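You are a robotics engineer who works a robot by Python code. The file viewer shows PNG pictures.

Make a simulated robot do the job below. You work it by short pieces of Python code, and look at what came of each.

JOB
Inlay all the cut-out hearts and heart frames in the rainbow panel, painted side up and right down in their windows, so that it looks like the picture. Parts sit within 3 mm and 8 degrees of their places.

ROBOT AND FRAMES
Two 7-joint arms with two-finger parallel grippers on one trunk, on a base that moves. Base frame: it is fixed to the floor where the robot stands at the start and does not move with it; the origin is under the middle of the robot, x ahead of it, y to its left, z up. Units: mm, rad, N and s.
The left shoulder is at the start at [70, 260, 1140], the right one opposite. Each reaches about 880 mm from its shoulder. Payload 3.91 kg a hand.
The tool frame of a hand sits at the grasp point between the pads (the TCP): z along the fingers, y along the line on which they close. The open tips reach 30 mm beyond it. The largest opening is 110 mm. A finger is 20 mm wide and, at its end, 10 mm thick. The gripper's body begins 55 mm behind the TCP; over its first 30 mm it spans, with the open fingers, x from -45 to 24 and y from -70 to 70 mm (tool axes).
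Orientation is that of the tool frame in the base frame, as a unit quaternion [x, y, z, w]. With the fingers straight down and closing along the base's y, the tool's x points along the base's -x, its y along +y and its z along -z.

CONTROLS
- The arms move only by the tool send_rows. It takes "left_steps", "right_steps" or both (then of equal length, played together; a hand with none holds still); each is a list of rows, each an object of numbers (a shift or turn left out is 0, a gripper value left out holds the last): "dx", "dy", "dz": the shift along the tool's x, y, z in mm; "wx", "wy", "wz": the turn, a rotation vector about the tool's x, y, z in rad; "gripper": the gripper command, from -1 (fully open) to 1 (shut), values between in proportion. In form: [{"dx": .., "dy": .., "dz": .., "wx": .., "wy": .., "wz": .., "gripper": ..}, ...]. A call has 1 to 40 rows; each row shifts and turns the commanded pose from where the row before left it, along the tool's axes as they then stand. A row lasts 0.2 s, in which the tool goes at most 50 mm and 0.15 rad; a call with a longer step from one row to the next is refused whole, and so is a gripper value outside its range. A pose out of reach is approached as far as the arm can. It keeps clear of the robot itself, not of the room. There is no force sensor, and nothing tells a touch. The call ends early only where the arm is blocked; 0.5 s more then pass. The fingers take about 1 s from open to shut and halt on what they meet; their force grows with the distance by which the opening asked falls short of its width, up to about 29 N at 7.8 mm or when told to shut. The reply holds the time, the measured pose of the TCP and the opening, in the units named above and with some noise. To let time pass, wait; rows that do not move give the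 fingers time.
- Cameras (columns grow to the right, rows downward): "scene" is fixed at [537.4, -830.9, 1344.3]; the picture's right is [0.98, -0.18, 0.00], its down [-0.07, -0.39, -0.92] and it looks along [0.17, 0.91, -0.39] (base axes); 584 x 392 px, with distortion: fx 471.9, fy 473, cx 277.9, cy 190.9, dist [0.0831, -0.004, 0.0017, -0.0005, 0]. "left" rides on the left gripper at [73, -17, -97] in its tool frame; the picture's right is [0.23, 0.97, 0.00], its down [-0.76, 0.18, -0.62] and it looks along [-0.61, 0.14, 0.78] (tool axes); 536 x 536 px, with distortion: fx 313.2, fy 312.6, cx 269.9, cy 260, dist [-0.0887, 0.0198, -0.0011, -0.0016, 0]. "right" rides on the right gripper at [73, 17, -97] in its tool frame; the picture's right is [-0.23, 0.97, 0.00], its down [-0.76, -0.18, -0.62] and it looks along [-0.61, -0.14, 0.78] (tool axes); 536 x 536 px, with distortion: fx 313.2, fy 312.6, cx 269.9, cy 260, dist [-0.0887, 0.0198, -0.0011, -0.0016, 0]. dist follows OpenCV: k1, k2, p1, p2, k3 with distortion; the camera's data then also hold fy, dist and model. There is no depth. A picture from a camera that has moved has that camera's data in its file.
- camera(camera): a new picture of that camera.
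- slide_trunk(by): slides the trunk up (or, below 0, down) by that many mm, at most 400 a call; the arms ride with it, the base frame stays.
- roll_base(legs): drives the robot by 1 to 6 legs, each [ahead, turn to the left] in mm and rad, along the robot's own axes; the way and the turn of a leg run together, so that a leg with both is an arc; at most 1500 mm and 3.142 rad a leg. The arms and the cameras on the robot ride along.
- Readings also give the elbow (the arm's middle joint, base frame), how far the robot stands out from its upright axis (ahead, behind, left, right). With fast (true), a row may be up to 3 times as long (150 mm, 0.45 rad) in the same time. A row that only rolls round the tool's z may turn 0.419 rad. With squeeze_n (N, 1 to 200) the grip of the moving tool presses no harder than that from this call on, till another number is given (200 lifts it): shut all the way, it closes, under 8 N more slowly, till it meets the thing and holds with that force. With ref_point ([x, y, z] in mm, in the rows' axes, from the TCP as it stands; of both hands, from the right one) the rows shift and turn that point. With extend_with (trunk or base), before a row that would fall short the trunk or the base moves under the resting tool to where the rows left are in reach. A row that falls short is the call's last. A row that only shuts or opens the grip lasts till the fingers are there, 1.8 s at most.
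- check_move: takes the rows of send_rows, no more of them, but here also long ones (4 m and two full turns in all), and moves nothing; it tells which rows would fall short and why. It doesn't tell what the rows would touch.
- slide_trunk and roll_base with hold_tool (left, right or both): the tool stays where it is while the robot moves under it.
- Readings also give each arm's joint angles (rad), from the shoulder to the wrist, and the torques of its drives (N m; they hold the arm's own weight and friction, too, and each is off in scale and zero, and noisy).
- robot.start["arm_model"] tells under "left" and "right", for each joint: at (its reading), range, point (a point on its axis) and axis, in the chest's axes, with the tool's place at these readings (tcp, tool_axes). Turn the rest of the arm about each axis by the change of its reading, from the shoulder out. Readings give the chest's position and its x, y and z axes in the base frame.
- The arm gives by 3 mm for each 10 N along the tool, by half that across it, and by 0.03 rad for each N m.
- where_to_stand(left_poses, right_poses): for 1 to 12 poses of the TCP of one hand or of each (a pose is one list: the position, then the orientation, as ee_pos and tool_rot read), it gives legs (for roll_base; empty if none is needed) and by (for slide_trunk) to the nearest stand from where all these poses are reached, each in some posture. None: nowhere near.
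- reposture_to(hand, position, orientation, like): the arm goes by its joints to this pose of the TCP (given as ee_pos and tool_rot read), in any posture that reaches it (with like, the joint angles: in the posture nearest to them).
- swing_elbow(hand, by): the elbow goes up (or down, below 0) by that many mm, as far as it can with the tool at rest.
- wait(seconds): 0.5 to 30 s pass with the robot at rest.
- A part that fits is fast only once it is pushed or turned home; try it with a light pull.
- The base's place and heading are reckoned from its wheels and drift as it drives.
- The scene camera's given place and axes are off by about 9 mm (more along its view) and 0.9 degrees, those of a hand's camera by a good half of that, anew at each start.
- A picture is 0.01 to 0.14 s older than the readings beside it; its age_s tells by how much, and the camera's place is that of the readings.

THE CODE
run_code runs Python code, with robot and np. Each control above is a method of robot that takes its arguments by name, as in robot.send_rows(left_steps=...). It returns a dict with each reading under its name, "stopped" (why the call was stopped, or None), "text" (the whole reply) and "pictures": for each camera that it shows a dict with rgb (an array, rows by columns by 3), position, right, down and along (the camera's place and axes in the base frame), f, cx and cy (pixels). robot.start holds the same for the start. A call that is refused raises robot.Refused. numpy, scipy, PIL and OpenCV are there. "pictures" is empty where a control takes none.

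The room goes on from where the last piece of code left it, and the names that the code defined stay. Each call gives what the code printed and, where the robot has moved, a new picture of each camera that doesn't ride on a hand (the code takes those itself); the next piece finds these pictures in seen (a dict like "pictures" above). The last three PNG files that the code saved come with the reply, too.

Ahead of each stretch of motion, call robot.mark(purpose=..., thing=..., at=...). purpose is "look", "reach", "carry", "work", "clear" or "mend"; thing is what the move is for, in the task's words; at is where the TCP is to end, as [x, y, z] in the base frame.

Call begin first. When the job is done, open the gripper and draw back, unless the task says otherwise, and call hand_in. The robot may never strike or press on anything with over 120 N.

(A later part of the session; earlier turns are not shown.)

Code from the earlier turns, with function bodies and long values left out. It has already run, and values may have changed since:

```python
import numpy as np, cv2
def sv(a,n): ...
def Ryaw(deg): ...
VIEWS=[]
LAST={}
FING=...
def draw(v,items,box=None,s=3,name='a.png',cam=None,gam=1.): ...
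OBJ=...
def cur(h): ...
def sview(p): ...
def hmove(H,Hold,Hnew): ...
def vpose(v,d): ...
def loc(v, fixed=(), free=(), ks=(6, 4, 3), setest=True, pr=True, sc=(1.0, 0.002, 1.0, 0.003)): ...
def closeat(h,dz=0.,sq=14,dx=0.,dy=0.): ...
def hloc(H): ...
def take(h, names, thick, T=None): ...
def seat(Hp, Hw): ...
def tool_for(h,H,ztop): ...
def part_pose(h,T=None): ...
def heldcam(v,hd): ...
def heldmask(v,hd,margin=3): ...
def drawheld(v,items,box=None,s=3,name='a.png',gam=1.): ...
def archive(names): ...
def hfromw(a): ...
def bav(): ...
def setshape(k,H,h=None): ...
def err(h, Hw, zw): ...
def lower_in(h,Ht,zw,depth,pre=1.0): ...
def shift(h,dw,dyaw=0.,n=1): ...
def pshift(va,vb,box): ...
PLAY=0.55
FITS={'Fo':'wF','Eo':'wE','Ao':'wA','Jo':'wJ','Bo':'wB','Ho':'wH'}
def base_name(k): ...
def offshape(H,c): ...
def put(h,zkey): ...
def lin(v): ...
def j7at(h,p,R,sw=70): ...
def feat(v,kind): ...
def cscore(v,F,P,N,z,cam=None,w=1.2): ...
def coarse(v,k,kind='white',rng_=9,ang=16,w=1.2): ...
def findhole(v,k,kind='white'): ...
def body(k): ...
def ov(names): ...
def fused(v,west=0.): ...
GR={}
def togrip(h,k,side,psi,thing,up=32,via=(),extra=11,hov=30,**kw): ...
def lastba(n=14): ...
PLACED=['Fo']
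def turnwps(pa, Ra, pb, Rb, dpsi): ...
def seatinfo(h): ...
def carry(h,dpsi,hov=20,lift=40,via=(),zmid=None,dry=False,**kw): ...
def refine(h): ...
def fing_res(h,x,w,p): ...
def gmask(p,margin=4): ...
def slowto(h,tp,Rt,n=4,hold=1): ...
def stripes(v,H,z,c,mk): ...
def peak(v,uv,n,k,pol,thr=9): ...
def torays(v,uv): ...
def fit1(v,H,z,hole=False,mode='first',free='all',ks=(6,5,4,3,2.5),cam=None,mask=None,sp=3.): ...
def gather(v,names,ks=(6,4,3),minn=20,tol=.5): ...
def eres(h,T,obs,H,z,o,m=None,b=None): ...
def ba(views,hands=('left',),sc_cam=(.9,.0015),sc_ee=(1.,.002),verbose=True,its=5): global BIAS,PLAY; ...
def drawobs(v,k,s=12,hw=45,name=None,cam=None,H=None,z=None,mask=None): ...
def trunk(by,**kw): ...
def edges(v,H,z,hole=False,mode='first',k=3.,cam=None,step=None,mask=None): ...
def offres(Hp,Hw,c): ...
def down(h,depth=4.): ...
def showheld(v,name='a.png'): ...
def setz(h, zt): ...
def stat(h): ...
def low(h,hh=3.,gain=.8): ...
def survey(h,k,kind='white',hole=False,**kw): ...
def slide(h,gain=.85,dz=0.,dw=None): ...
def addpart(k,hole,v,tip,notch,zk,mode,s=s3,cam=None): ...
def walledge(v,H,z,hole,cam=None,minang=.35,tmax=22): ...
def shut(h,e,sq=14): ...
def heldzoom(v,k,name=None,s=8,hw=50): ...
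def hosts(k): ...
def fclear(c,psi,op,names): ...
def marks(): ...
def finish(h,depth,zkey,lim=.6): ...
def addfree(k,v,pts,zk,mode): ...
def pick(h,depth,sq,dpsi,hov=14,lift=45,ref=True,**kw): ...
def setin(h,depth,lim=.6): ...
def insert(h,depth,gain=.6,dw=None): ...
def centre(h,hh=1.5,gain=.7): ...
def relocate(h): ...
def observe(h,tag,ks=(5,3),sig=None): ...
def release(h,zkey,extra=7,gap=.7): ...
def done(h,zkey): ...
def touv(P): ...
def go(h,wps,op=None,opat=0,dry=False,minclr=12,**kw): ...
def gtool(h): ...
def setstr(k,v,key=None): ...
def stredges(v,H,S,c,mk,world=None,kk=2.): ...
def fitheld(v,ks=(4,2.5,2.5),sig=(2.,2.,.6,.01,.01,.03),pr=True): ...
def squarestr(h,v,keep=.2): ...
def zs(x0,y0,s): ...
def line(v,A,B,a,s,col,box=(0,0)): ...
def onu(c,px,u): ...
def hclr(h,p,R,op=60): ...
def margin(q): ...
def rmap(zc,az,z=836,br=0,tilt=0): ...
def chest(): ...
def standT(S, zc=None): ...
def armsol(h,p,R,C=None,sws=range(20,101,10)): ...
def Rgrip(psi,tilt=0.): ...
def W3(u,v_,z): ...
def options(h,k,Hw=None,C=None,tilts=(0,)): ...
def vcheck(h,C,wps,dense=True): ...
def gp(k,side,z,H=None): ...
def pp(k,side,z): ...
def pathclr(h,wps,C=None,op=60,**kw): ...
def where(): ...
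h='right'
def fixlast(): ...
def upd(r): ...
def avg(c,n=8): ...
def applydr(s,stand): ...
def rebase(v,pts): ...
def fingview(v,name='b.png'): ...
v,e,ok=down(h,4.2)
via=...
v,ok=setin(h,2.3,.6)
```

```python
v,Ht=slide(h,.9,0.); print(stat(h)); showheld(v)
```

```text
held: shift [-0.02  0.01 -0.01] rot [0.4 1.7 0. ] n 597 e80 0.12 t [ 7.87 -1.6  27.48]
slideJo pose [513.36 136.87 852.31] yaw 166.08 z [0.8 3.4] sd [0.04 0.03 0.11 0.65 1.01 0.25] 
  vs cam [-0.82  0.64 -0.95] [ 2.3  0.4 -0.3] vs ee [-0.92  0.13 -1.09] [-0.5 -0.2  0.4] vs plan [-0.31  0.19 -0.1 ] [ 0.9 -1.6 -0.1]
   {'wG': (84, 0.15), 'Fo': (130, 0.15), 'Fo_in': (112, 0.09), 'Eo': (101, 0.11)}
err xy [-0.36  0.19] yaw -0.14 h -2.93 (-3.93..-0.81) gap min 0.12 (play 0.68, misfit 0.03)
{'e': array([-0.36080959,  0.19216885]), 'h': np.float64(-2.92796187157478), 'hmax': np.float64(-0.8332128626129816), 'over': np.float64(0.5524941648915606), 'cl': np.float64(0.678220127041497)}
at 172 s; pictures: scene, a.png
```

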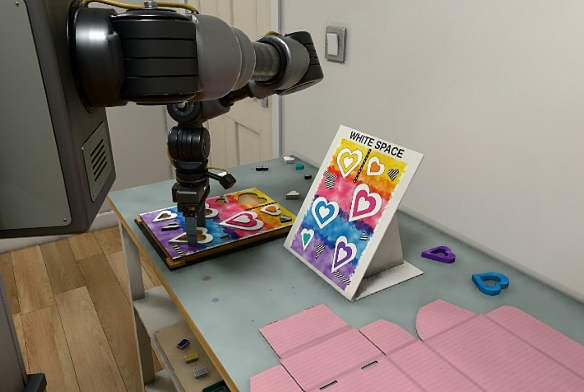

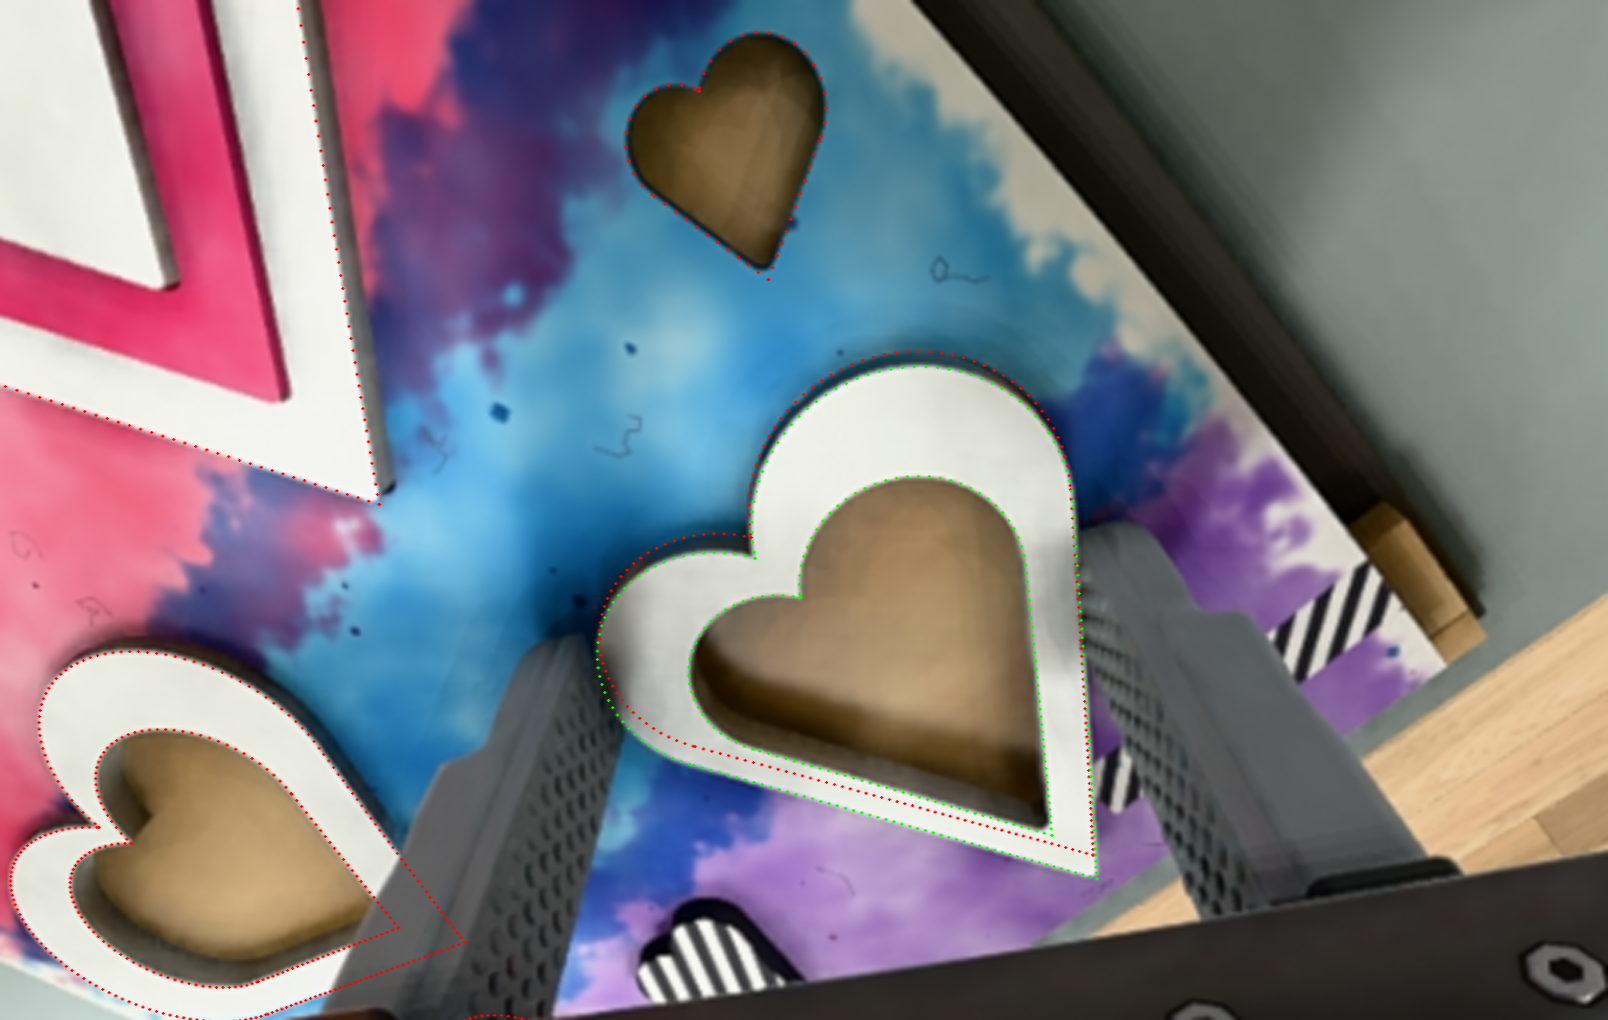

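```python
v,Ht=slide(h,dz=-.7,dw=(.45,-.05)); s=stat(h); print(s)
if s['hmax']<-1.3: v=release(h,'zo')
showheld(v)
```

```text
held: shift [-0.07 -0.01 -0.3 ] rot [-2.8 28.  -0.6] n 598 e80 0.13 t [ 7.8  -1.61 27.19]
slideJo pose [513.86 136.4  851.09] yaw 166.10 z [0.9 5.4] sd [0.04 0.03 0.11 0.65 1.02 0.25] 
  vs cam [ 0.36  0.74 -0.75] [ 1.1 -0.7 -1.5] vs ee [-0.29  0.35  0.59] [-0.5 -0.1  0.7] vs plan [ 0.05 -0.42 -0.52] [ 2.  -0.2  0.3]
   {'wG': (85, 0.15), 'Fo': (124, 0.15), 'Fo_in': (111, 0.08), 'Eo': (101, 0.1)}
err xy [ 0.3  -0.26] yaw -0.11 h -3.86 (-4.01..-3.49) gap min 0.26 (play 0.68, misfit 0.03)
{'e': array([ 0.29866997, -0.25978819]), 'h': np.float64(-3.8583998634899217), 'hmax': np.float64(-3.496646586679276), 'over': np.float64(0.42010018874174027), 'cl': np.float64(0.678220127041497)}
right t 173.3 pos [514.35 136.04 850.  ] yaw 166.1 z-axis [ 0.003  0.004 -1.   ] open 80.6 q [1.422, 0.693, -1.936, 2.021, -1.199, -0.304, 1.491] elbow [728.15, 88.28, 1204.5] chest [228.78, -268.55, 1261.4]
held: shift [-0.14  0.19 -0.53] rot [ 0.7 -1.8 -0.7] n 673 e80 0.13 t [ 7.66 -1.42 26.78]
relJo pose [514.02 136.39 850.67] yaw 166.12 z [1.7 5.2] sd [0.04 0.03 0.11 0.66 1.08 0.26] 
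  vs cam [ 0.4   0.58 -0.74] [ 1.1 -1.2 -1.4] vs ee [-0.33  0.35  0.67] [1.5 0.9 1. ] vs plan [ 0.16 -0.01 -0.42] [-0.2 -0.7  0.3]
   {'wG': (85, 0.15), 'Fo': (115, 0.13), 'Fo_in': (102, 0.08), 'Eo': (102, 0.1)}
err xy [ 0.33 -0.43] yaw -0.04 h -3.86 (-3.90..-3.81) gap min 0.14 (play 0.68, misfit 0.03)
top over expected 0.12
at 173 s; pictures: scene, a.png
```

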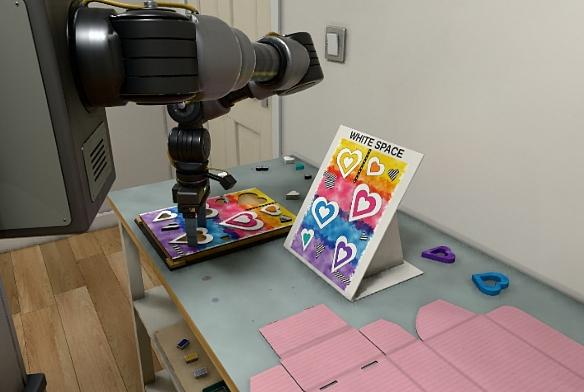

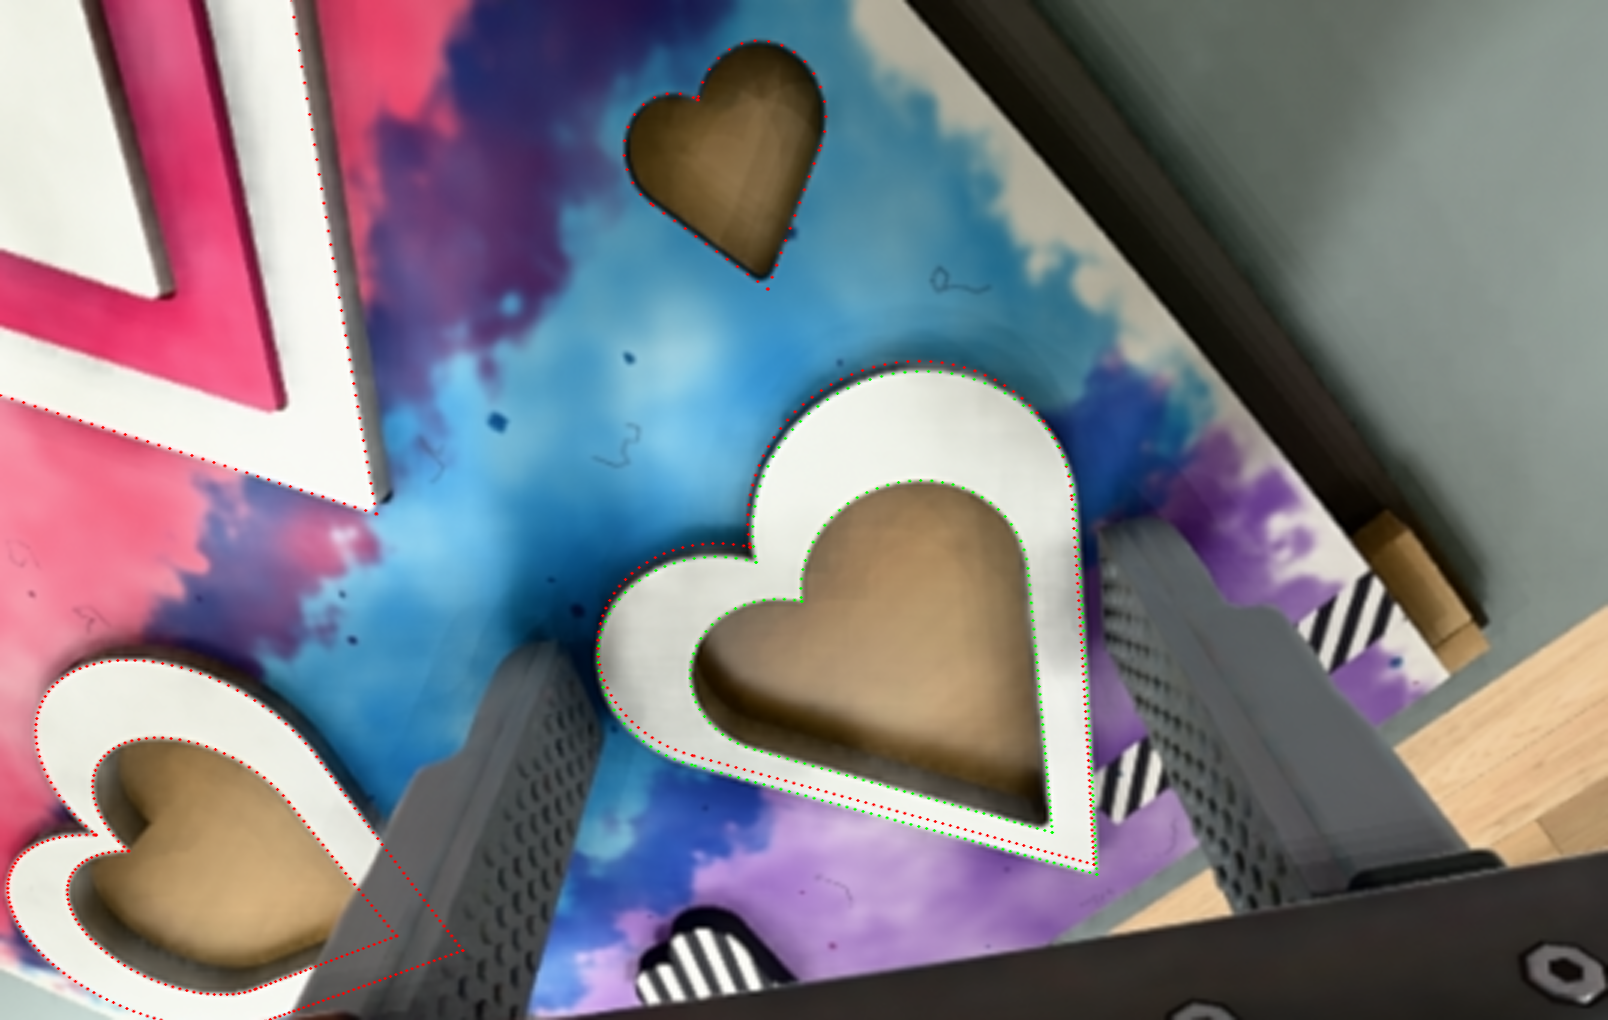

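```python
done(h,'zo'); print(PLACED)
def reshape(k):
    H0=OBJ[k]['H']; H=offshape(OBJ[FITS[k]]['H'],PLAY); H[:3]=H0[:3]; OBJ[k]['H']=H
reshape('Jm'); options(h,'Jm')
p0,R0_=cur(h); e_=[(gp('Jm',1,885),Ryaw(137)),(gp('Jm',1,871),Ryaw(137))]
VL=[(W3(700,-30,895),Ryaw(166)),(W3(850,-55,895),Ryaw(140)),(W3(955,-110,895),Ryaw(120)),(W3(960,-260,890),Ryaw(122))]
VR=[(W3(625,-280,895),Ryaw(160)),(W3(670,-490,900),Ryaw(150)),(W3(780,-515,900),Ryaw(140)),(W3(925,-490,890),Ryaw(137))]
for V_ in(VL,VR):
    w=[(p0+[0,0,26],R0_)]+V_+e_; go(h,w,op=62,dry=True,blend=18,vend=9); pathclr(h,[cur(h)]+w,op=62)
```

```text
['Fo', 'Ho', 'Is', 'Bo', 'Bm', 'Eo', 'Em', 'Ec', 'Cs', 'Jo']
Jm side 0 w 50.7 foot 41/54 psi -165->-136 tilt 0 | r 579 j7 -0.93 sw 40-100 arm 70 hand 55/-7 | r 339 j7 0.52 sw 50-80 arm 176 hand 160/428 [(28.8, 'Is')]
Jm side 0 w 50.7 foot 41/54 psi 15->44 tilt 0 | r 579 j7 2.21 sw 40-100 arm 70 hand 7/39 | r 339 j7 -2.62 sw 50-80 arm 176 hand 160/472 [(28.8, 'Is')]
Jm side 1 w 52.1 foot 40/51 psi -43->-14 tilt 0 | r 583 j7 -3.08 sw 40-100 arm 71 hand 47/15 | r 345 j7 -1.62 sw 50-80 arm 178 hand 192/465 [(29.1, 'Eo')]
Jm side 1 w 52.1 foot 40/51 psi 137->166 tilt 0 | r 583 j7 0.07 sw 40-100 arm 71 hand 33/24 | r 345 j7 1.52 sw 50-80 arm 178 hand 155/451 [(29.1, 'Eo')]
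clearance stand 33 wall 23
21 every row is in reach
rows 19 hand [32. 23.] arm [211, 213, 163, 140, 123, 125, 120, 118, 115, 103]
clearance stand 19 wall 24
23 every row is in reach
rows 22 hand [26. 24.] arm [211, 200, 186, 189, 188, -1, -1, -1, 145, 116, 112]
at 173 s; pictures: scene
```

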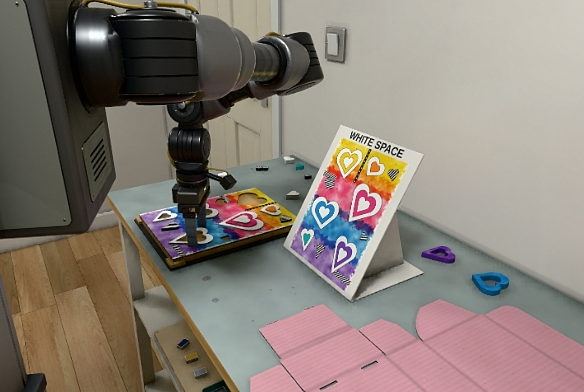

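```python
VL=[(W3(700,-30,895),Ryaw(166)),(W3(850,-50,895),Ryaw(140)),(W3(955,-105,895),Ryaw(120)),(W3(958,-260,890),Ryaw(122))]
v=togrip(h,'Jm',1,137,'purple heart frame',up=26,hov=30,via=VL,vmax=40)
draw(v,ov(body('Jm')+['Fm']),box=(0,0,536,360));
```

```text
clearance stand 31 wall 24
right t 178.2 pos [1040.99   -6.58  872.1 ] yaw 137.2 z-axis [-0.003  0.003 -1.   ] open 63.5 q [1.382, 1.412, -2.016, 0.883, -1.04, 0.363, 0.278] elbow [864.71, -143.92, 1233.9] chest [228.66, -269.04, 1262.1]
at 178 s; pictures: scene, a.png
```

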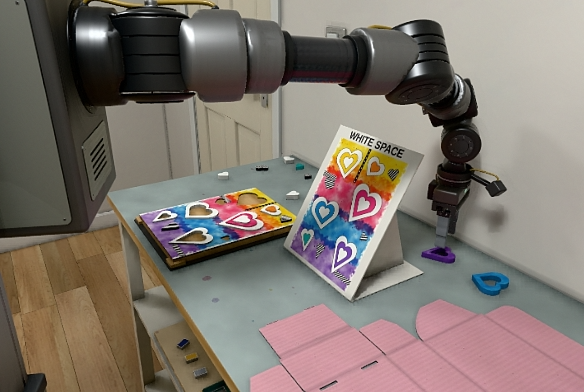

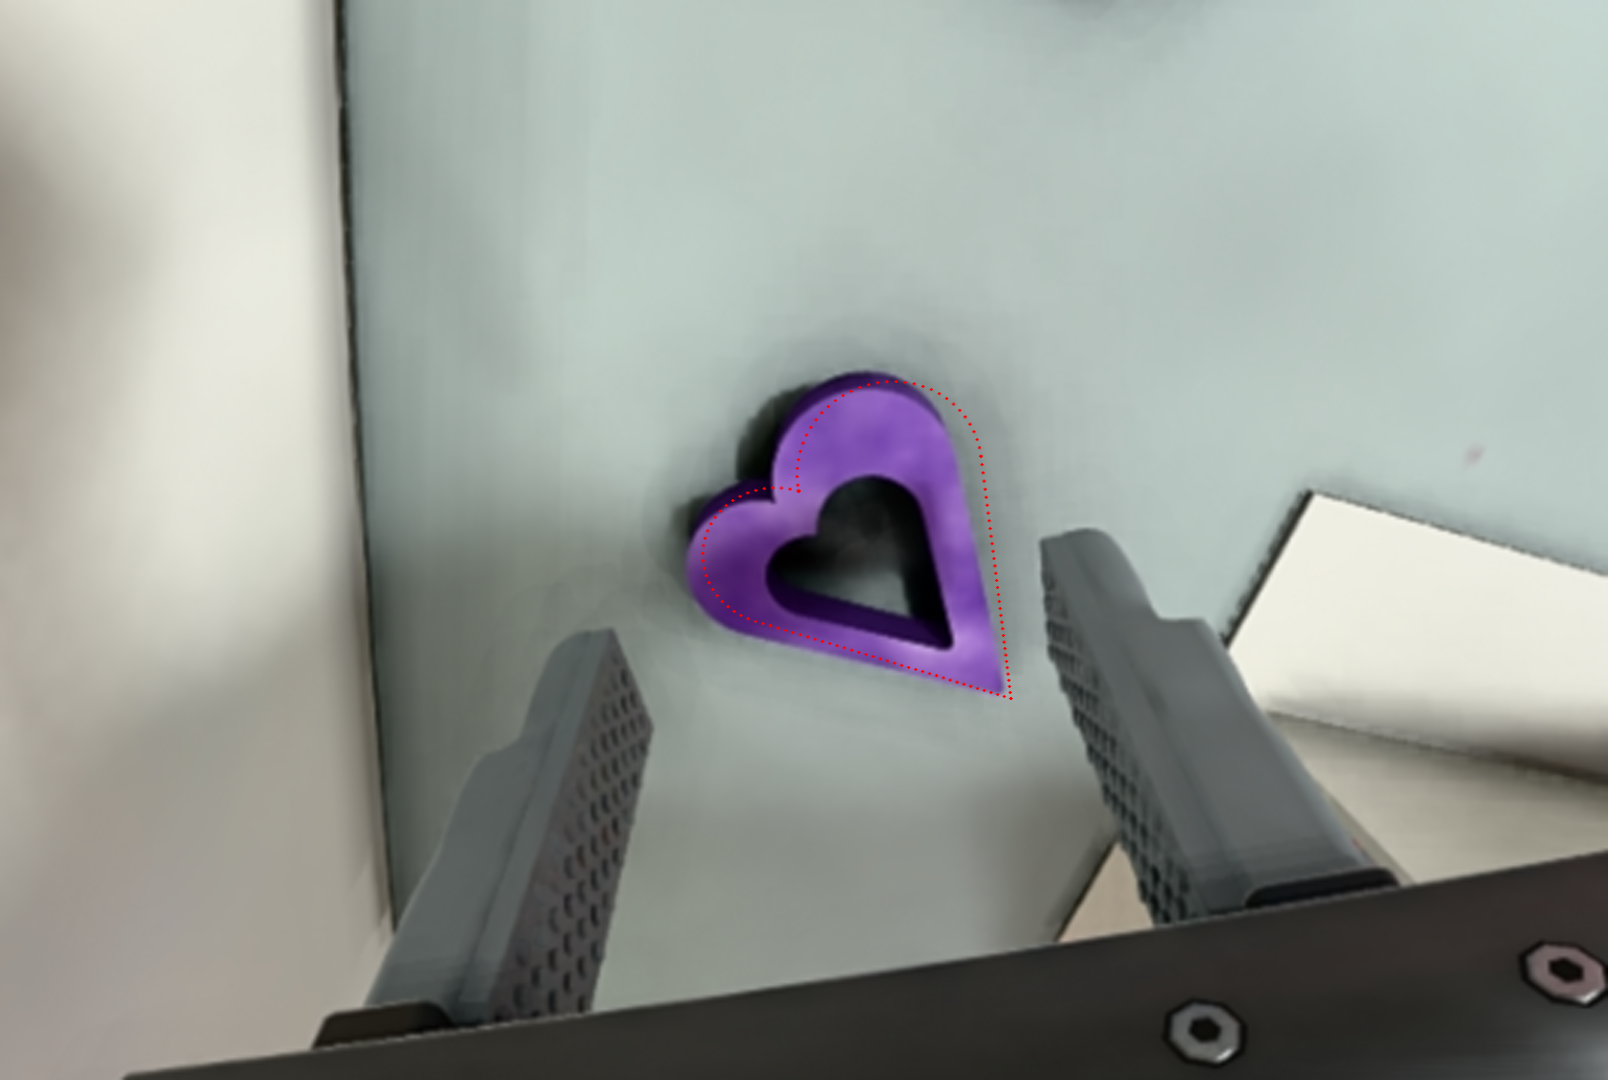

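```python
survey(h,'Jm','sat',hole=True,rng_=8,ang=12); print(OBJ['Jm_in']['H'].round(2),offshape(OBJ['Jc']['H'],-PLAY).round(2))
v=VIEWS[-1]; a=drawobs(v,'Jm',s=7,hw=65); b=drawobs(v,'Jm_in',s=7,hw=65); sv(np.hstack([a,b]),'a.png')
```

```text
coarse Jm 59.2 [3.07 2.86 0.07]
Jm fit [1045.58   -9.87   -0.23   13.61   15.94   12.59   53.16   -4.84] 0.14 175 | expected [13.53 15.89 12.57 52.87 -4.81]
hole 60.0 0.58 [1038.69   -8.94   -0.24    8.44    9.88    7.15   31.33   -3.05] 0.12 101
stand 2 [0.2  0.1  0.04] BA cost 1590.9 bias [ 0.06  0.13  0.03 -0.15] play 0.660 {'zc': 813.84, 'zf': 807.9, 'zm': 810.98, 'zmp': 826.85, 'zo': 823.86, 'zp': 819.84, 'zs': 809.98} [array([ 2.02,  3.25, -9.93,  2.99, -0.89, -7.95]), array([-0.83, -4.16, -0.08, -0.46, -1.68, -2.8 ])]
['Jm', 'Jm_in'] [1045.98   -9.89   -0.23   13.51   15.85   12.56   52.94   -4.83] dx [ 0.45  1.13 -0.34]
[1039.11   -9.     -0.23    8.42    9.8     7.14   31.16   -2.88] [785.51 357.04   0.31   8.34   9.72   7.13  31.35  -2.89]
at 178 s; pictures: a.png
```

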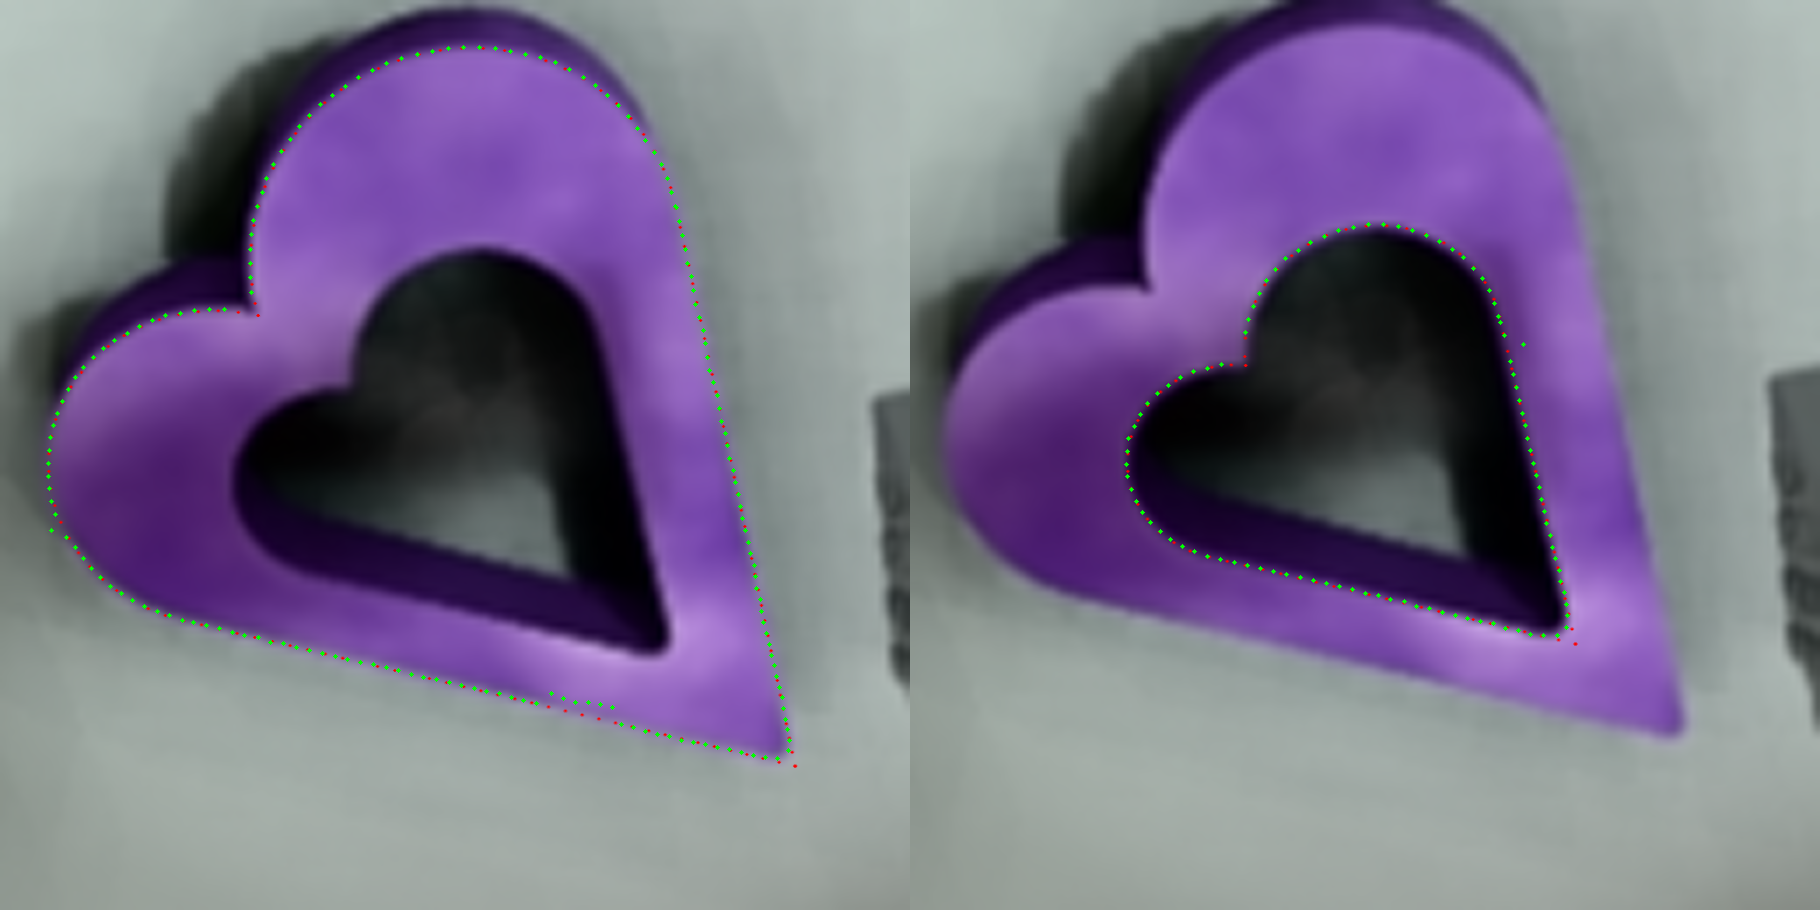

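```python
_stat=stat
def stat(h):
    s=_stat(h); th=seatinfo(h)[2][2]; s['over']=max(s['over'],-(s['e']@[np.cos(th),np.sin(th)])); return s
via=[(W3(958,-260,885),Ryaw(124)),(W3(955,-105,890),Ryaw(122)),(W3(850,-50,893),Ryaw(140)),(W3(700,-35,893),Ryaw(160))]
v,ok=pick(h,5.6,14,6,hov=14,lift=38,via=via,vmax=40); print(ok,stat(h),gtool(h))
```

```text
clearance stand 36 wall 21
right t 179.7 pos [1041.4    -8.97  836.1 ] yaw 141.2 z-axis [ 0.002 -0.001 -1.   ] open 63.5 q [1.244, 1.358, -2.03, 0.841, -0.897, 0.428, 0.286] elbow [859.31, -128.58, 1215.8] chest [228.87, -268.96, 1262.1]
atJm pose [1040.78   -8.87  835.84] yaw 141.19 z [ 1.2 -0.9] sd [0.71 0.71 0.1  1.5  1.4  1.66] 
  vs cam [ 0.62 -0.1  -0.4 ] [-0.4 -0.7 -0. ] vs ee [-0.62  0.1  -0.26] [-0.2  0.7  0. ] vs plan [-0.25 -1.46  0.47] [-0.9 -1.2  0.3]
   {'Jm': (214, 0.14), 'Jm_in': (121, 0.15)}
grasp in tool [-0.01 -0.42 24.87] yaw 0.2
right t 180.9 pos [1040.46   -7.53  835.7 ] yaw 141.2 z-axis [-0.001 -0.002 -1.   ] open 51.1 q [1.244, 1.354, -2.03, 0.838, -0.899, 0.429, 0.286] elbow [857.37, -129.5, 1212.6] chest [228.98, -268.76, 1262.1]
held: shift [-0.15  0.45 -0.65] rot [-0.4 -0.6  0.2] n 353 e80 0.18 t [ 5.25 -1.16 24.23]
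width 52.02
gripJm pose [1040.77   -7.72  835.72] yaw 141.07 z [ 1.6 -2.1] sd [0.71 0.71 0.71 1.66 1.66 1.66] 
  vs cam [-0.31  0.19 -0.02] [0.1 1.  0.9] vs ee [ 0.31 -0.19  0.02] [-0.2 -2.3 -2. ] vs plan [-0.01  1.15 -0.12] [-1.2 -0.4 -2. ]
   {}
top in tool by landmarks 24.76 (0 points)
clearance stand 30 wall 23
right t 185.9 pos [508.4  132.57 871.  ] yaw 166.2 z-axis [ 0.004 -0.003 -1.   ] open 51.1 q [1.473, 0.682, -1.958, 2.066, -1.208, -0.276, 1.546] elbow [722.47, 86.31, 1222.5] chest [229.14, -269.77, 1267.5]
held: shift [0.11 0.03 0.12] rot [-1.2  1.5  1.1] n 334 e80 0.23 t [ 5.36 -1.14 24.35]
overJm pose [509.39 132.52 871.46] yaw 166.11 z [ 2.9 -2.1] sd [0.05 0.03 0.08 0.52 0.84 0.2 ] 
  vs cam [-0.45  0.86 -0.33] [-1.2 -0.1 -0.5] vs ee [ 0.99 -0.05  0.46] [ 0.5  0.8 -1.2] vs plan [-0.47 -1.68 -1.62] [-2.1 -0.8  1.6]
   {'wG': (75, 0.17), 'Fo': (188, 0.11), 'Fo_in': (145, 0.08), 'Eo': (95, 0.09), 'Jo': (120, 0.1), 'Jo_in': (53, 0.25)}
err xy [-0.32 -1.81] yaw 0.03 h 12.27 (12.16..12.38) gap min -1.24 (play 0.68, misfit 0.06)
stand 2 [ 0.04  0.05 -0.13] BA cost 1636.2 bias [ 0.06  0.13  0.03 -0.14] play 0.663 {'zc': 813.86, 'zf': 807.92, 'zm': 811.0, 'zmp': 826.87, 'zo': 823.88, 'zp': 819.86, 'zs': 809.99} [array([ 2.02,  3.25, -9.94,  2.98, -0.89, -7.94]), array([-0.84, -4.17, -0.07, -0.48, -1.62, -2.82])]
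held: shift [ 0.01  0.01 -0.  ] rot [-0.1  0.2 -1.1] n 332 e80 0.18 t [ 5.37 -1.13 24.34]
Jo_in [515.3  134.02   0.21  14.22  16.54  12.56  54.17  -4.83] {'wG': 0.16, 'Fo': 0.11, 'Fo_in': 0.08, 'Eo': 0.09, 'Jo': 0.1, 'Jo_in': 0.22}
err xy [-0.34 -1.81] yaw 0.03 h 12.23 (12.13..12.34) gap min -1.23 (play 0.68, misfit 0.06)
True {'e': array([-0.34450236, -1.80740324]), 'h': np.float64(12.233902637377014), 'hmax': np.float64(12.344483060068796), 'over': np.float64(1.9150551609597233), 'cl': np.float64(0.6848701347685748)} (array([-0.05,  0.04, 24.34]), np.float64(-0.08283166032347822))
at 186 s; pictures: scene, a.png
```

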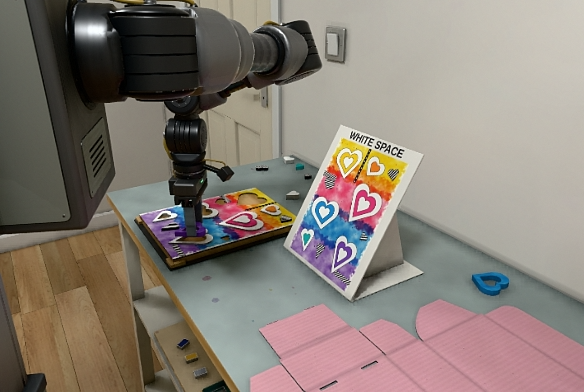

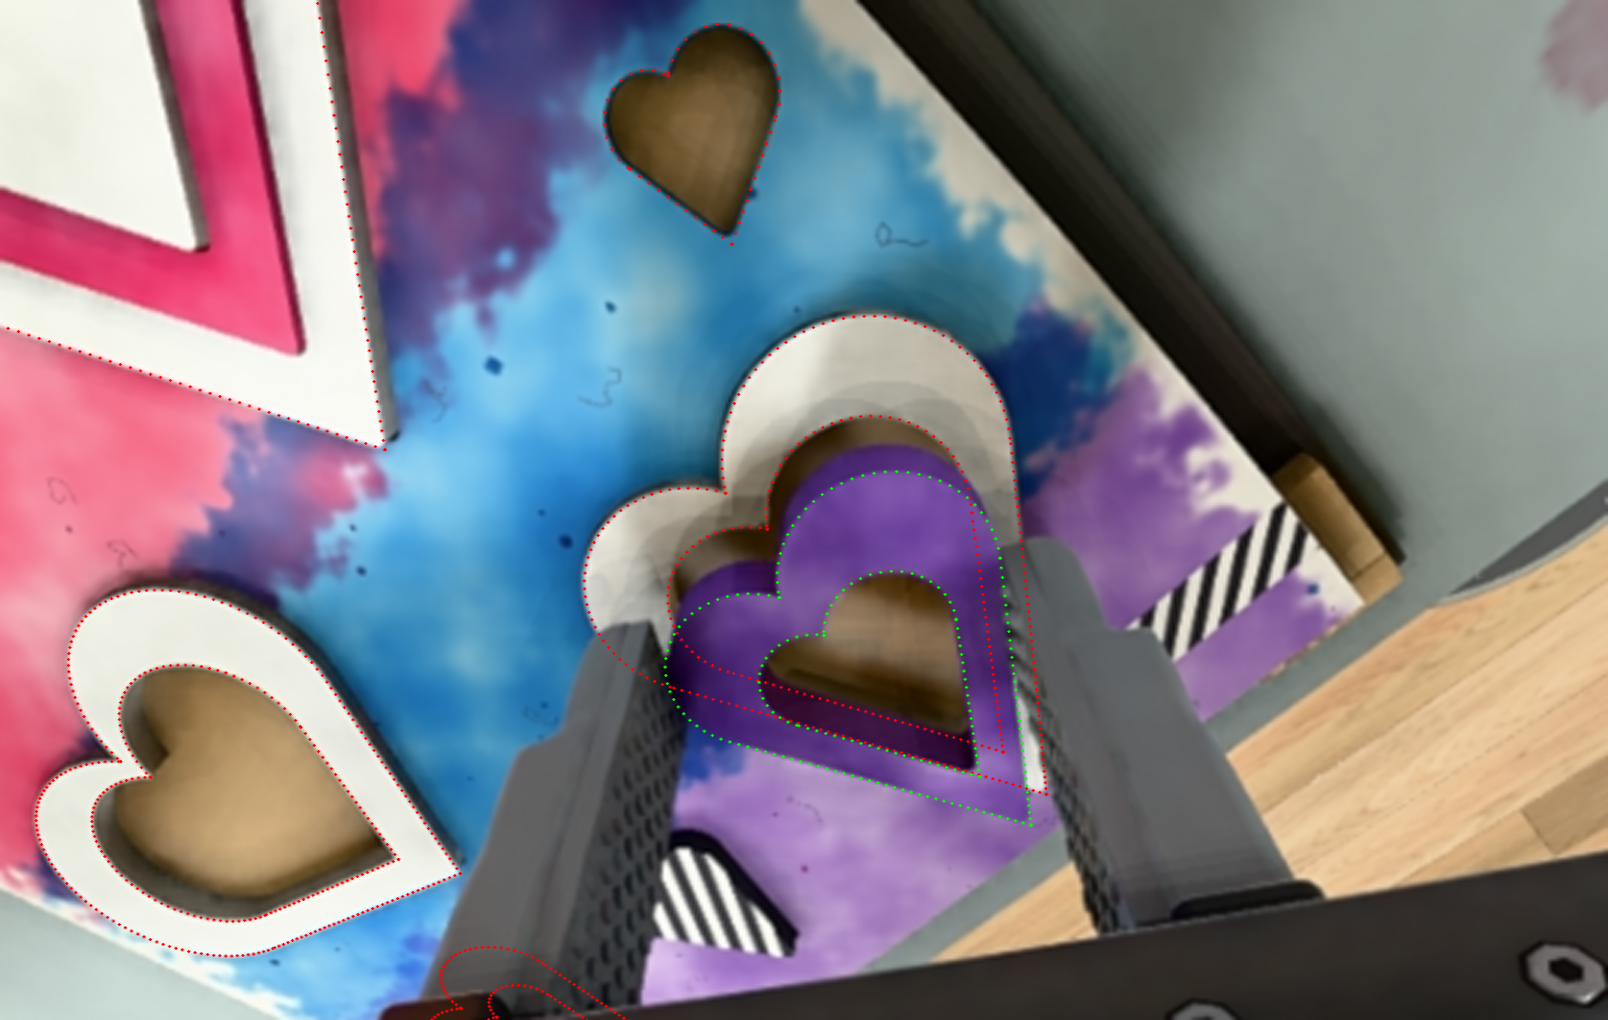

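```python
v,ok=setin(h,2.3,.55); print(ok,stat(h)); showheld(v)
```

```text
held: shift [-0.01 -0.02  0.01] rot [-0.6  0.  -0.5] n 338 e80 0.18 t [ 5.37 -1.14 24.35]
lowJm pose [509.84 132.05 863.19] yaw 166.16 z [ 3.4 -1.1] sd [0.04 0.03 0.09 0.54 0.84 0.2 ] 
  vs cam [0.69 1.41 0.13] [0.7 0.7 0.3] vs ee [ 0.82 -0.16  0.09] [ 1.4  0.2 -0.2] vs plan [ 0.21 -1.38  0.98] [-1.2 -1.6  1.1]
   {'wG': (79, 0.15), 'Fo': (172, 0.12), 'Fo_in': (148, 0.08), 'Eo': (94, 0.1), 'Jo': (118, 0.12)}
err xy [ 0.11 -2.22] yaw 0.11 h 3.98 (3.88..4.10) gap min -1.58 (play 0.68, misfit 0.06)
held: shift [-0.01 -0.    0.01] rot [-0.6 -0.3  0.2] n 336 e80 0.18 t [ 5.36 -1.14 24.36]
cenJm pose [509.02 132.8  860.38] yaw 166.15 z [ 3.1 -1.3] sd [0.04 0.03 0.08 0.53 0.83 0.2 ] 
  vs cam [0.16 0.12 2.06] [0.7 0.1 0.7] vs ee [-0.26 -0.9   0.88] [ 1.2  0.6 -0.3] vs plan [-0.76 -0.58 -0.43] [-0.2  0.4 -0.2]
   {'wG': (81, 0.14), 'Fo': (164, 0.11), 'Fo_in': (150, 0.08), 'Eo': (92, 0.09), 'Jo': (120, 0.1)}
err xy [-0.74 -1.48] yaw 0.09 h 1.17 (1.05..1.29) gap min -1.05 (play 0.68, misfit 0.06)
not centred
False {'e': array([-0.73596853, -1.48018038]), 'h': np.float64(1.1653908974951719), 'hmax': np.float64(1.2900705054053105), 'over': np.float64(1.7327512976250223), 'cl': np.float64(0.6848701347685748)}
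at 188 s; pictures: scene, a.png
```

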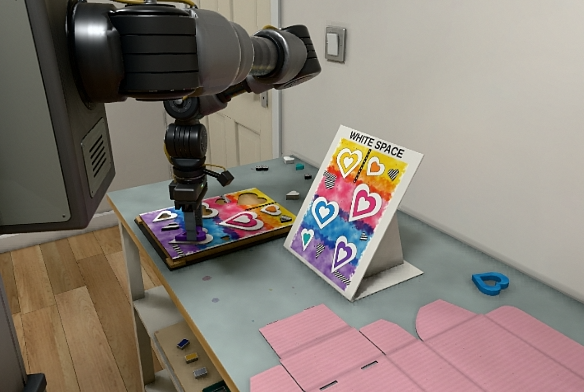

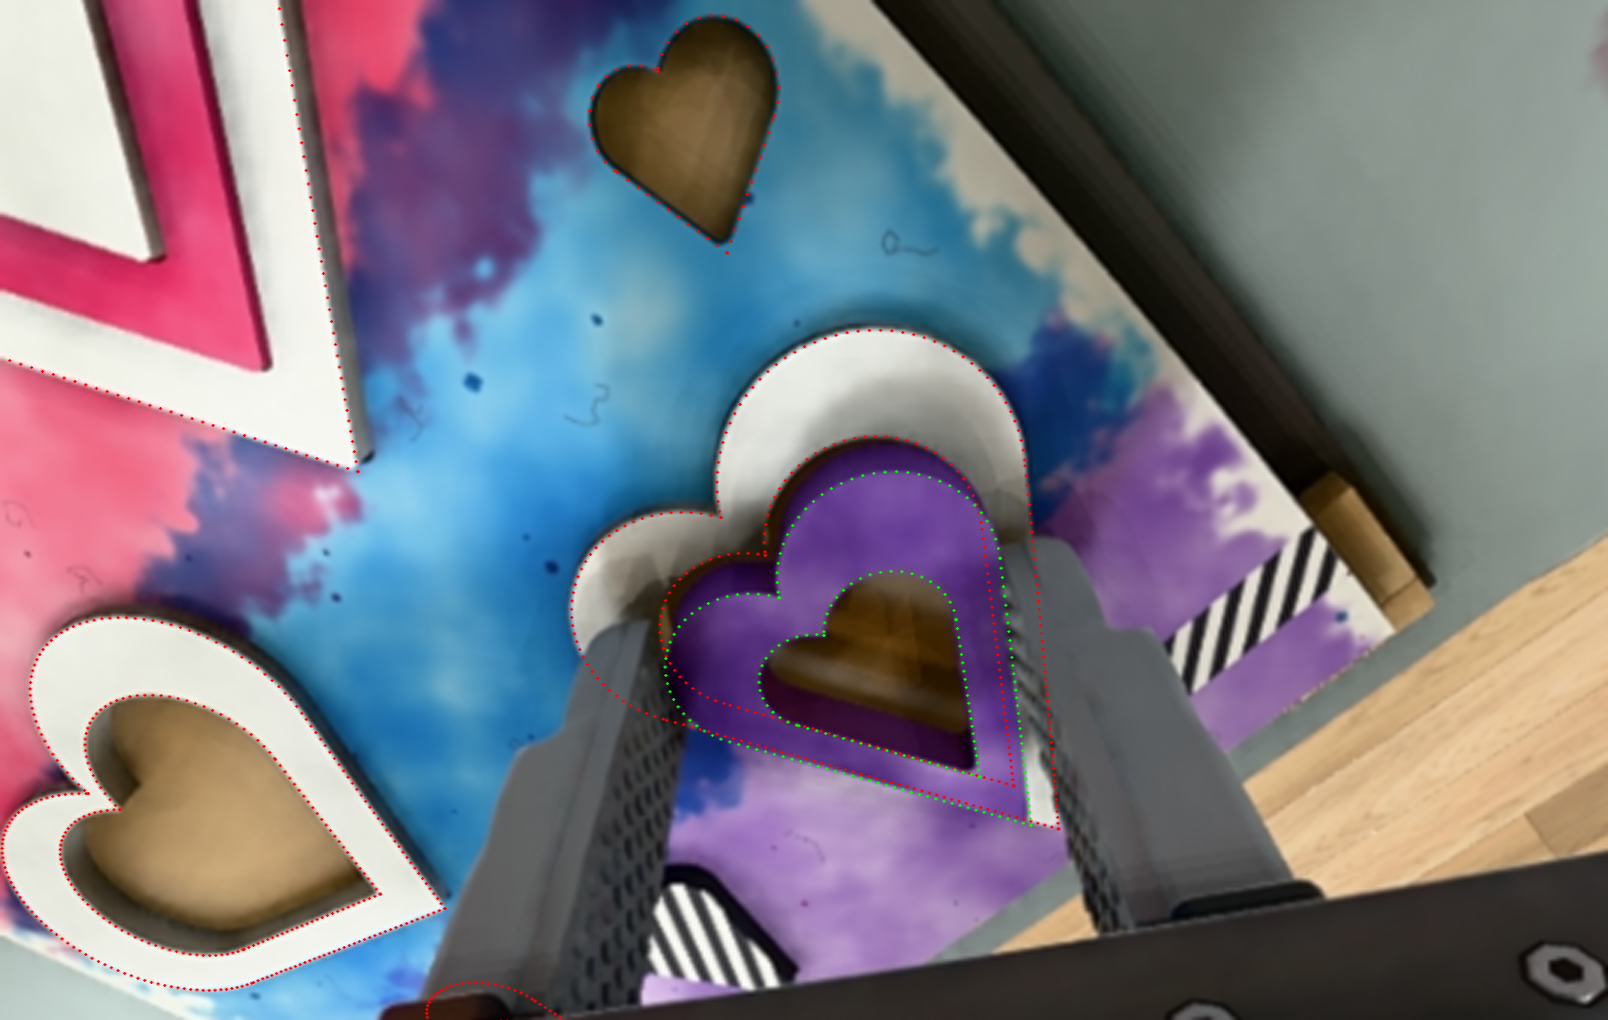

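```python
v,Ht=centre(h,1.3,.75); s=stat(h); print(s)
if s['over']<.75:
    v,Ht=insert(h,2.2,.5); print(stat(h))
showheld(v)
```

```text
held: shift [-0.01 -0.    0.02] rot [ 0.  -0.2 -0.4] n 338 e80 0.18 t [ 5.35 -1.15 24.38]
cenJm pose [509.42 134.13 860.96] yaw 166.15 z [ 2.7 -1. ] sd [0.04 0.03 0.08 0.53 0.83 0.2 ] 
  vs cam [ 0.37  0.46 -0.33] [ 1.1 -0.7 -0.8] vs ee [-0.17  0.14 -0.24] [ 1.6  0.9 -0.4] vs plan [-0.15  0.22  0.58] [ 0.4  0.3 -0.1]
   {'wG': (76, 0.13), 'Fo': (169, 0.12), 'Fo_in': (150, 0.09), 'Eo': (94, 0.09), 'Jo': (119, 0.09)}
err xy [-0.35 -0.13] yaw 0.10 h 1.72 (1.62..1.83) gap min 0.34 (play 0.68, misfit 0.06)
{'e': array([-0.3536956 , -0.12907623]), 'h': np.float64(1.7225319913609383), 'hmax': np.float64(1.8313114475839711), 'over': np.float64(0.37259052844083457), 'cl': np.float64(0.6848701347685748)}
held: shift [ 0.03  0.02 -0.09] rot [-0.3  1.8  0.3] n 352 e80 0.16 t [ 5.38 -1.13 24.29]
inJm pose [509.5  134.43 855.51] yaw 166.12 z [ 3.  -1.9] sd [0.04 0.03 0.09 0.56 0.81 0.24] 
  vs cam [-0.24  0.51  0.38] [2.6 0.3 0.5] vs ee [-2.02 -0.49  0.21] [ 0.6  0.7 -0.9] vs plan [-0.1   0.24 -1.53] [-0.9 -0.2 -0.5]
   {'wG': (75, 0.12), 'Fo': (161, 0.13), 'Fo_in': (151, 0.08), 'Eo': (93, 0.09), 'Jo': (117, 0.09)}
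Jo moved [ 0.015  0.02  -0.   ]
err xy [-0.24  0.09] yaw 0.08 h -3.64 (-3.80..-3.47) gap min 0.47 (play 0.68, misfit 0.06)
{'e': array([-0.23957742,  0.08514402]), 'h': np.float64(-3.639291191265329), 'hmax': np.float64(-3.4687349327632546), 'over': np.float64(0.21721769651611714), 'cl': np.float64(0.6848701347689393)}
at 190 s; pictures: scene, a.png
```

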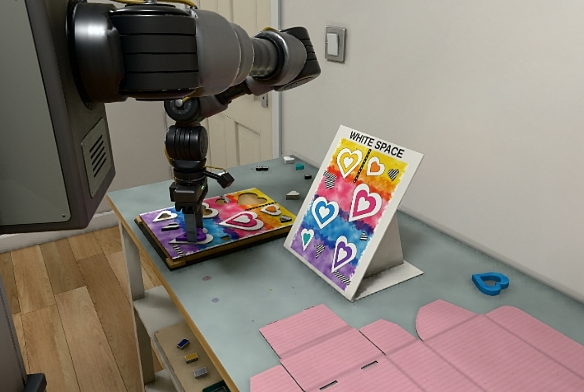

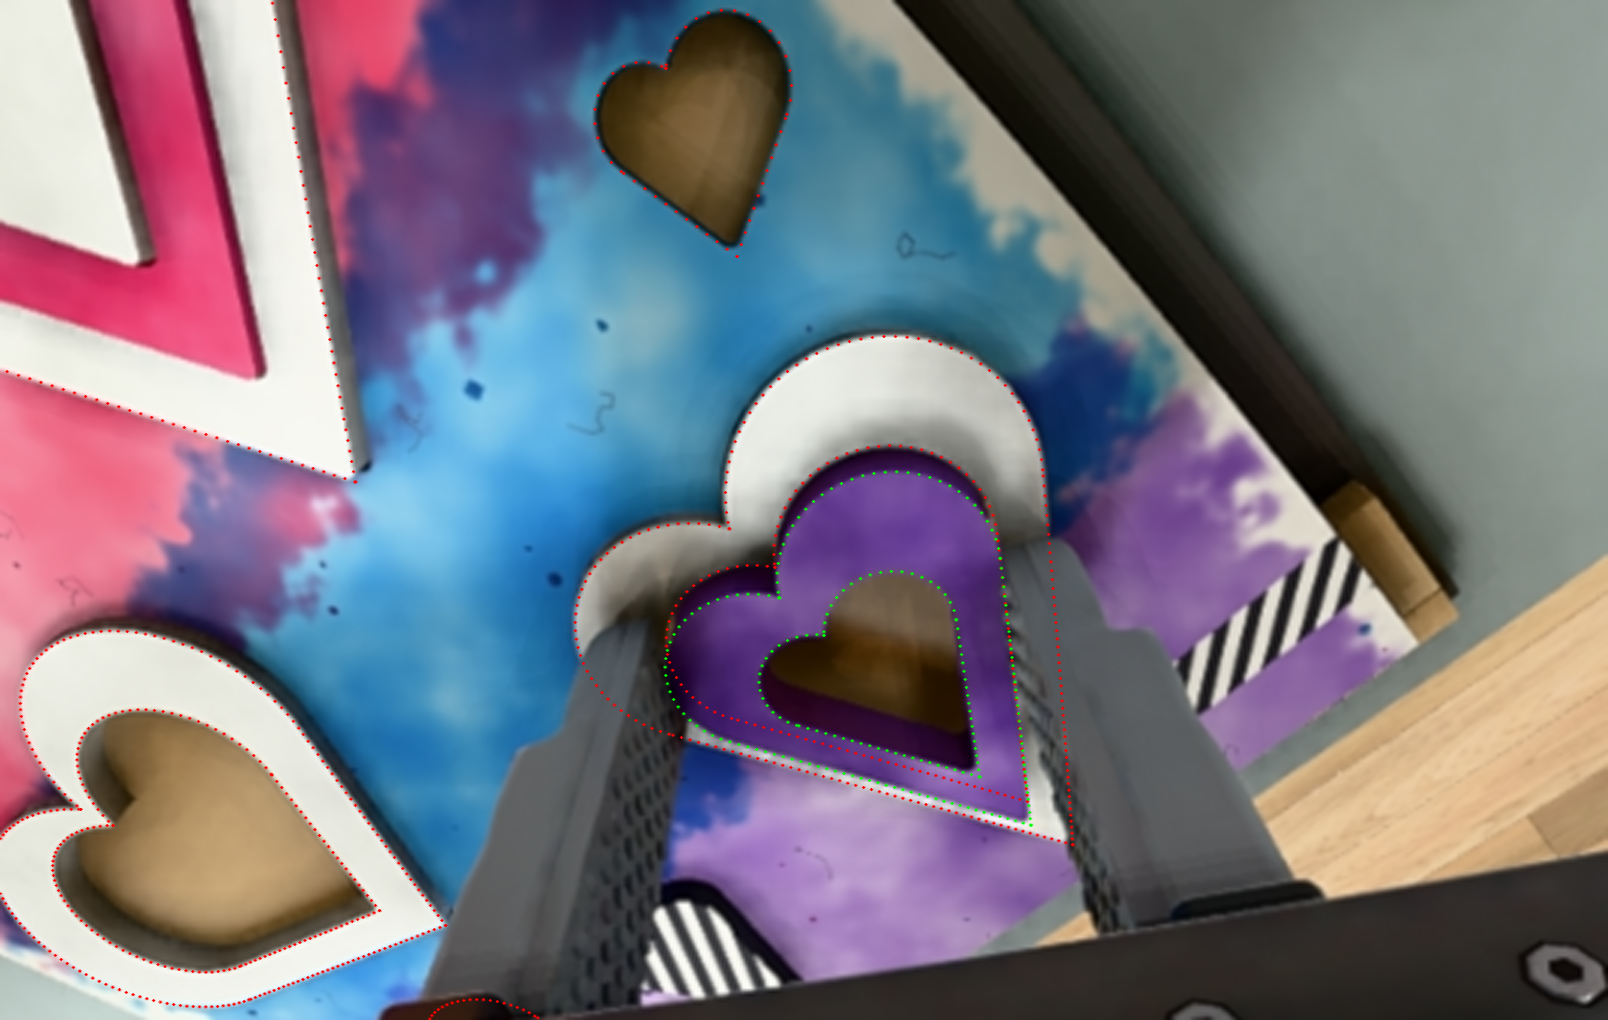

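```python
v=release(h,'zmp'); showheld(v); s=stat(h); print(s)
if s['hmax']<-7:
    done(h,'zmp'); print(PLACED)
    # the scene camera placed the purple frame about 4 mm short; the blue one gets the same correction
    reshape('Fm'); OBJ['Fm']['H'][:3]+=[2.2,3.6,.05]; options(h,'Fm')
```

```text
right t 191.2 pos [511.54 135.22 855.  ] yaw 166.2 z-axis [ 0.004 -0.003 -1.   ] open 58.0 q [1.436, 0.675, -1.962, 2.023, -1.183, -0.297, 1.51] elbow [717.06, 88.36, 1214.8] chest [229.22, -269.67, 1267.5]
held: shift [0.4  0.47 0.09] rot [-5.4  3.9 -2.4] n 431 e80 0.24 t [ 5.77 -0.66 27.87]
relJm pose [509.58 134.77 855.16] yaw 166.13 z [ 2.7 -1.4] sd [0.03 0.03 0.06 0.43 0.66 0.24] 
  vs cam [-0.16  0.5   0.41] [2.6 0.5 0.5] vs ee [-1.96 -0.45  0.16] [ 1.2  0.9 -0.8] vs plan [0.08 0.34 0.52] [0.5 0.2 0.2]
   {'wG': (76, 0.13), 'Fo': (148, 0.13), 'Fo_in': (144, 0.07), 'Eo': (93, 0.1), 'Jo': (202, 0.11)}
Jo moved [-0.082  0.164  0.   ]
err xy [ 0.18 -0.28] yaw 0.21 h -7.56 (-7.72..-7.39) gap min 0.24 (play 0.68, misfit 0.06)
top over expected 0.44
{'e': array([ 0.1795095 , -0.27965236]), 'h': np.float64(-7.564478294192554), 'hmax': np.float64(-7.394093020241598), 'over': np.float64(0.43695155641466377), 'cl': np.float64(0.6848701347689228)}
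['Fo', 'Ho', 'Is', 'Bo', 'Bm', 'Eo', 'Em', 'Ec', 'Cs', 'Jo', 'Jm']
Fm side 0 w 57.0 foot 12/40 psi -175->-91 tilt 0 | r 581 j7 -0.97 sw 40-100 arm 107 hand 88/11 | r 467 j7 -0.62 sw 40-90 arm 191 hand 202/401 [(15.7, 'Ho')]
Fm side 0 w 57.0 foot 12/40 psi 5->89 tilt 0 | r 581 j7 2.17 sw 40-100 arm 107 hand 61/51 | r 467 j7 2.52 sw 40-90 arm 191 hand 210/399 [(15.7, 'Ho')]
Fm side 1 w 64.0 foot 13/36 psi -95->-11 tilt 0 | r 598 j7 -2.19 sw 30-60 arm 97 hand 95/9 | r 484 j7 -2.04 sw 40-90 arm 204 hand 231/403 [(33.1, 'Ho')]
Fm side 1 w 64.0 foot 13/36 psi 85->169 tilt 0 | r 598 j7 0.95 sw 30-60 arm 97 hand 85/12 | r 484 j7 1.11 sw 40-90 arm 204 hand 198/395 [(33.1, 'Ho')]
at 191 s; pictures: scene, a.png
```

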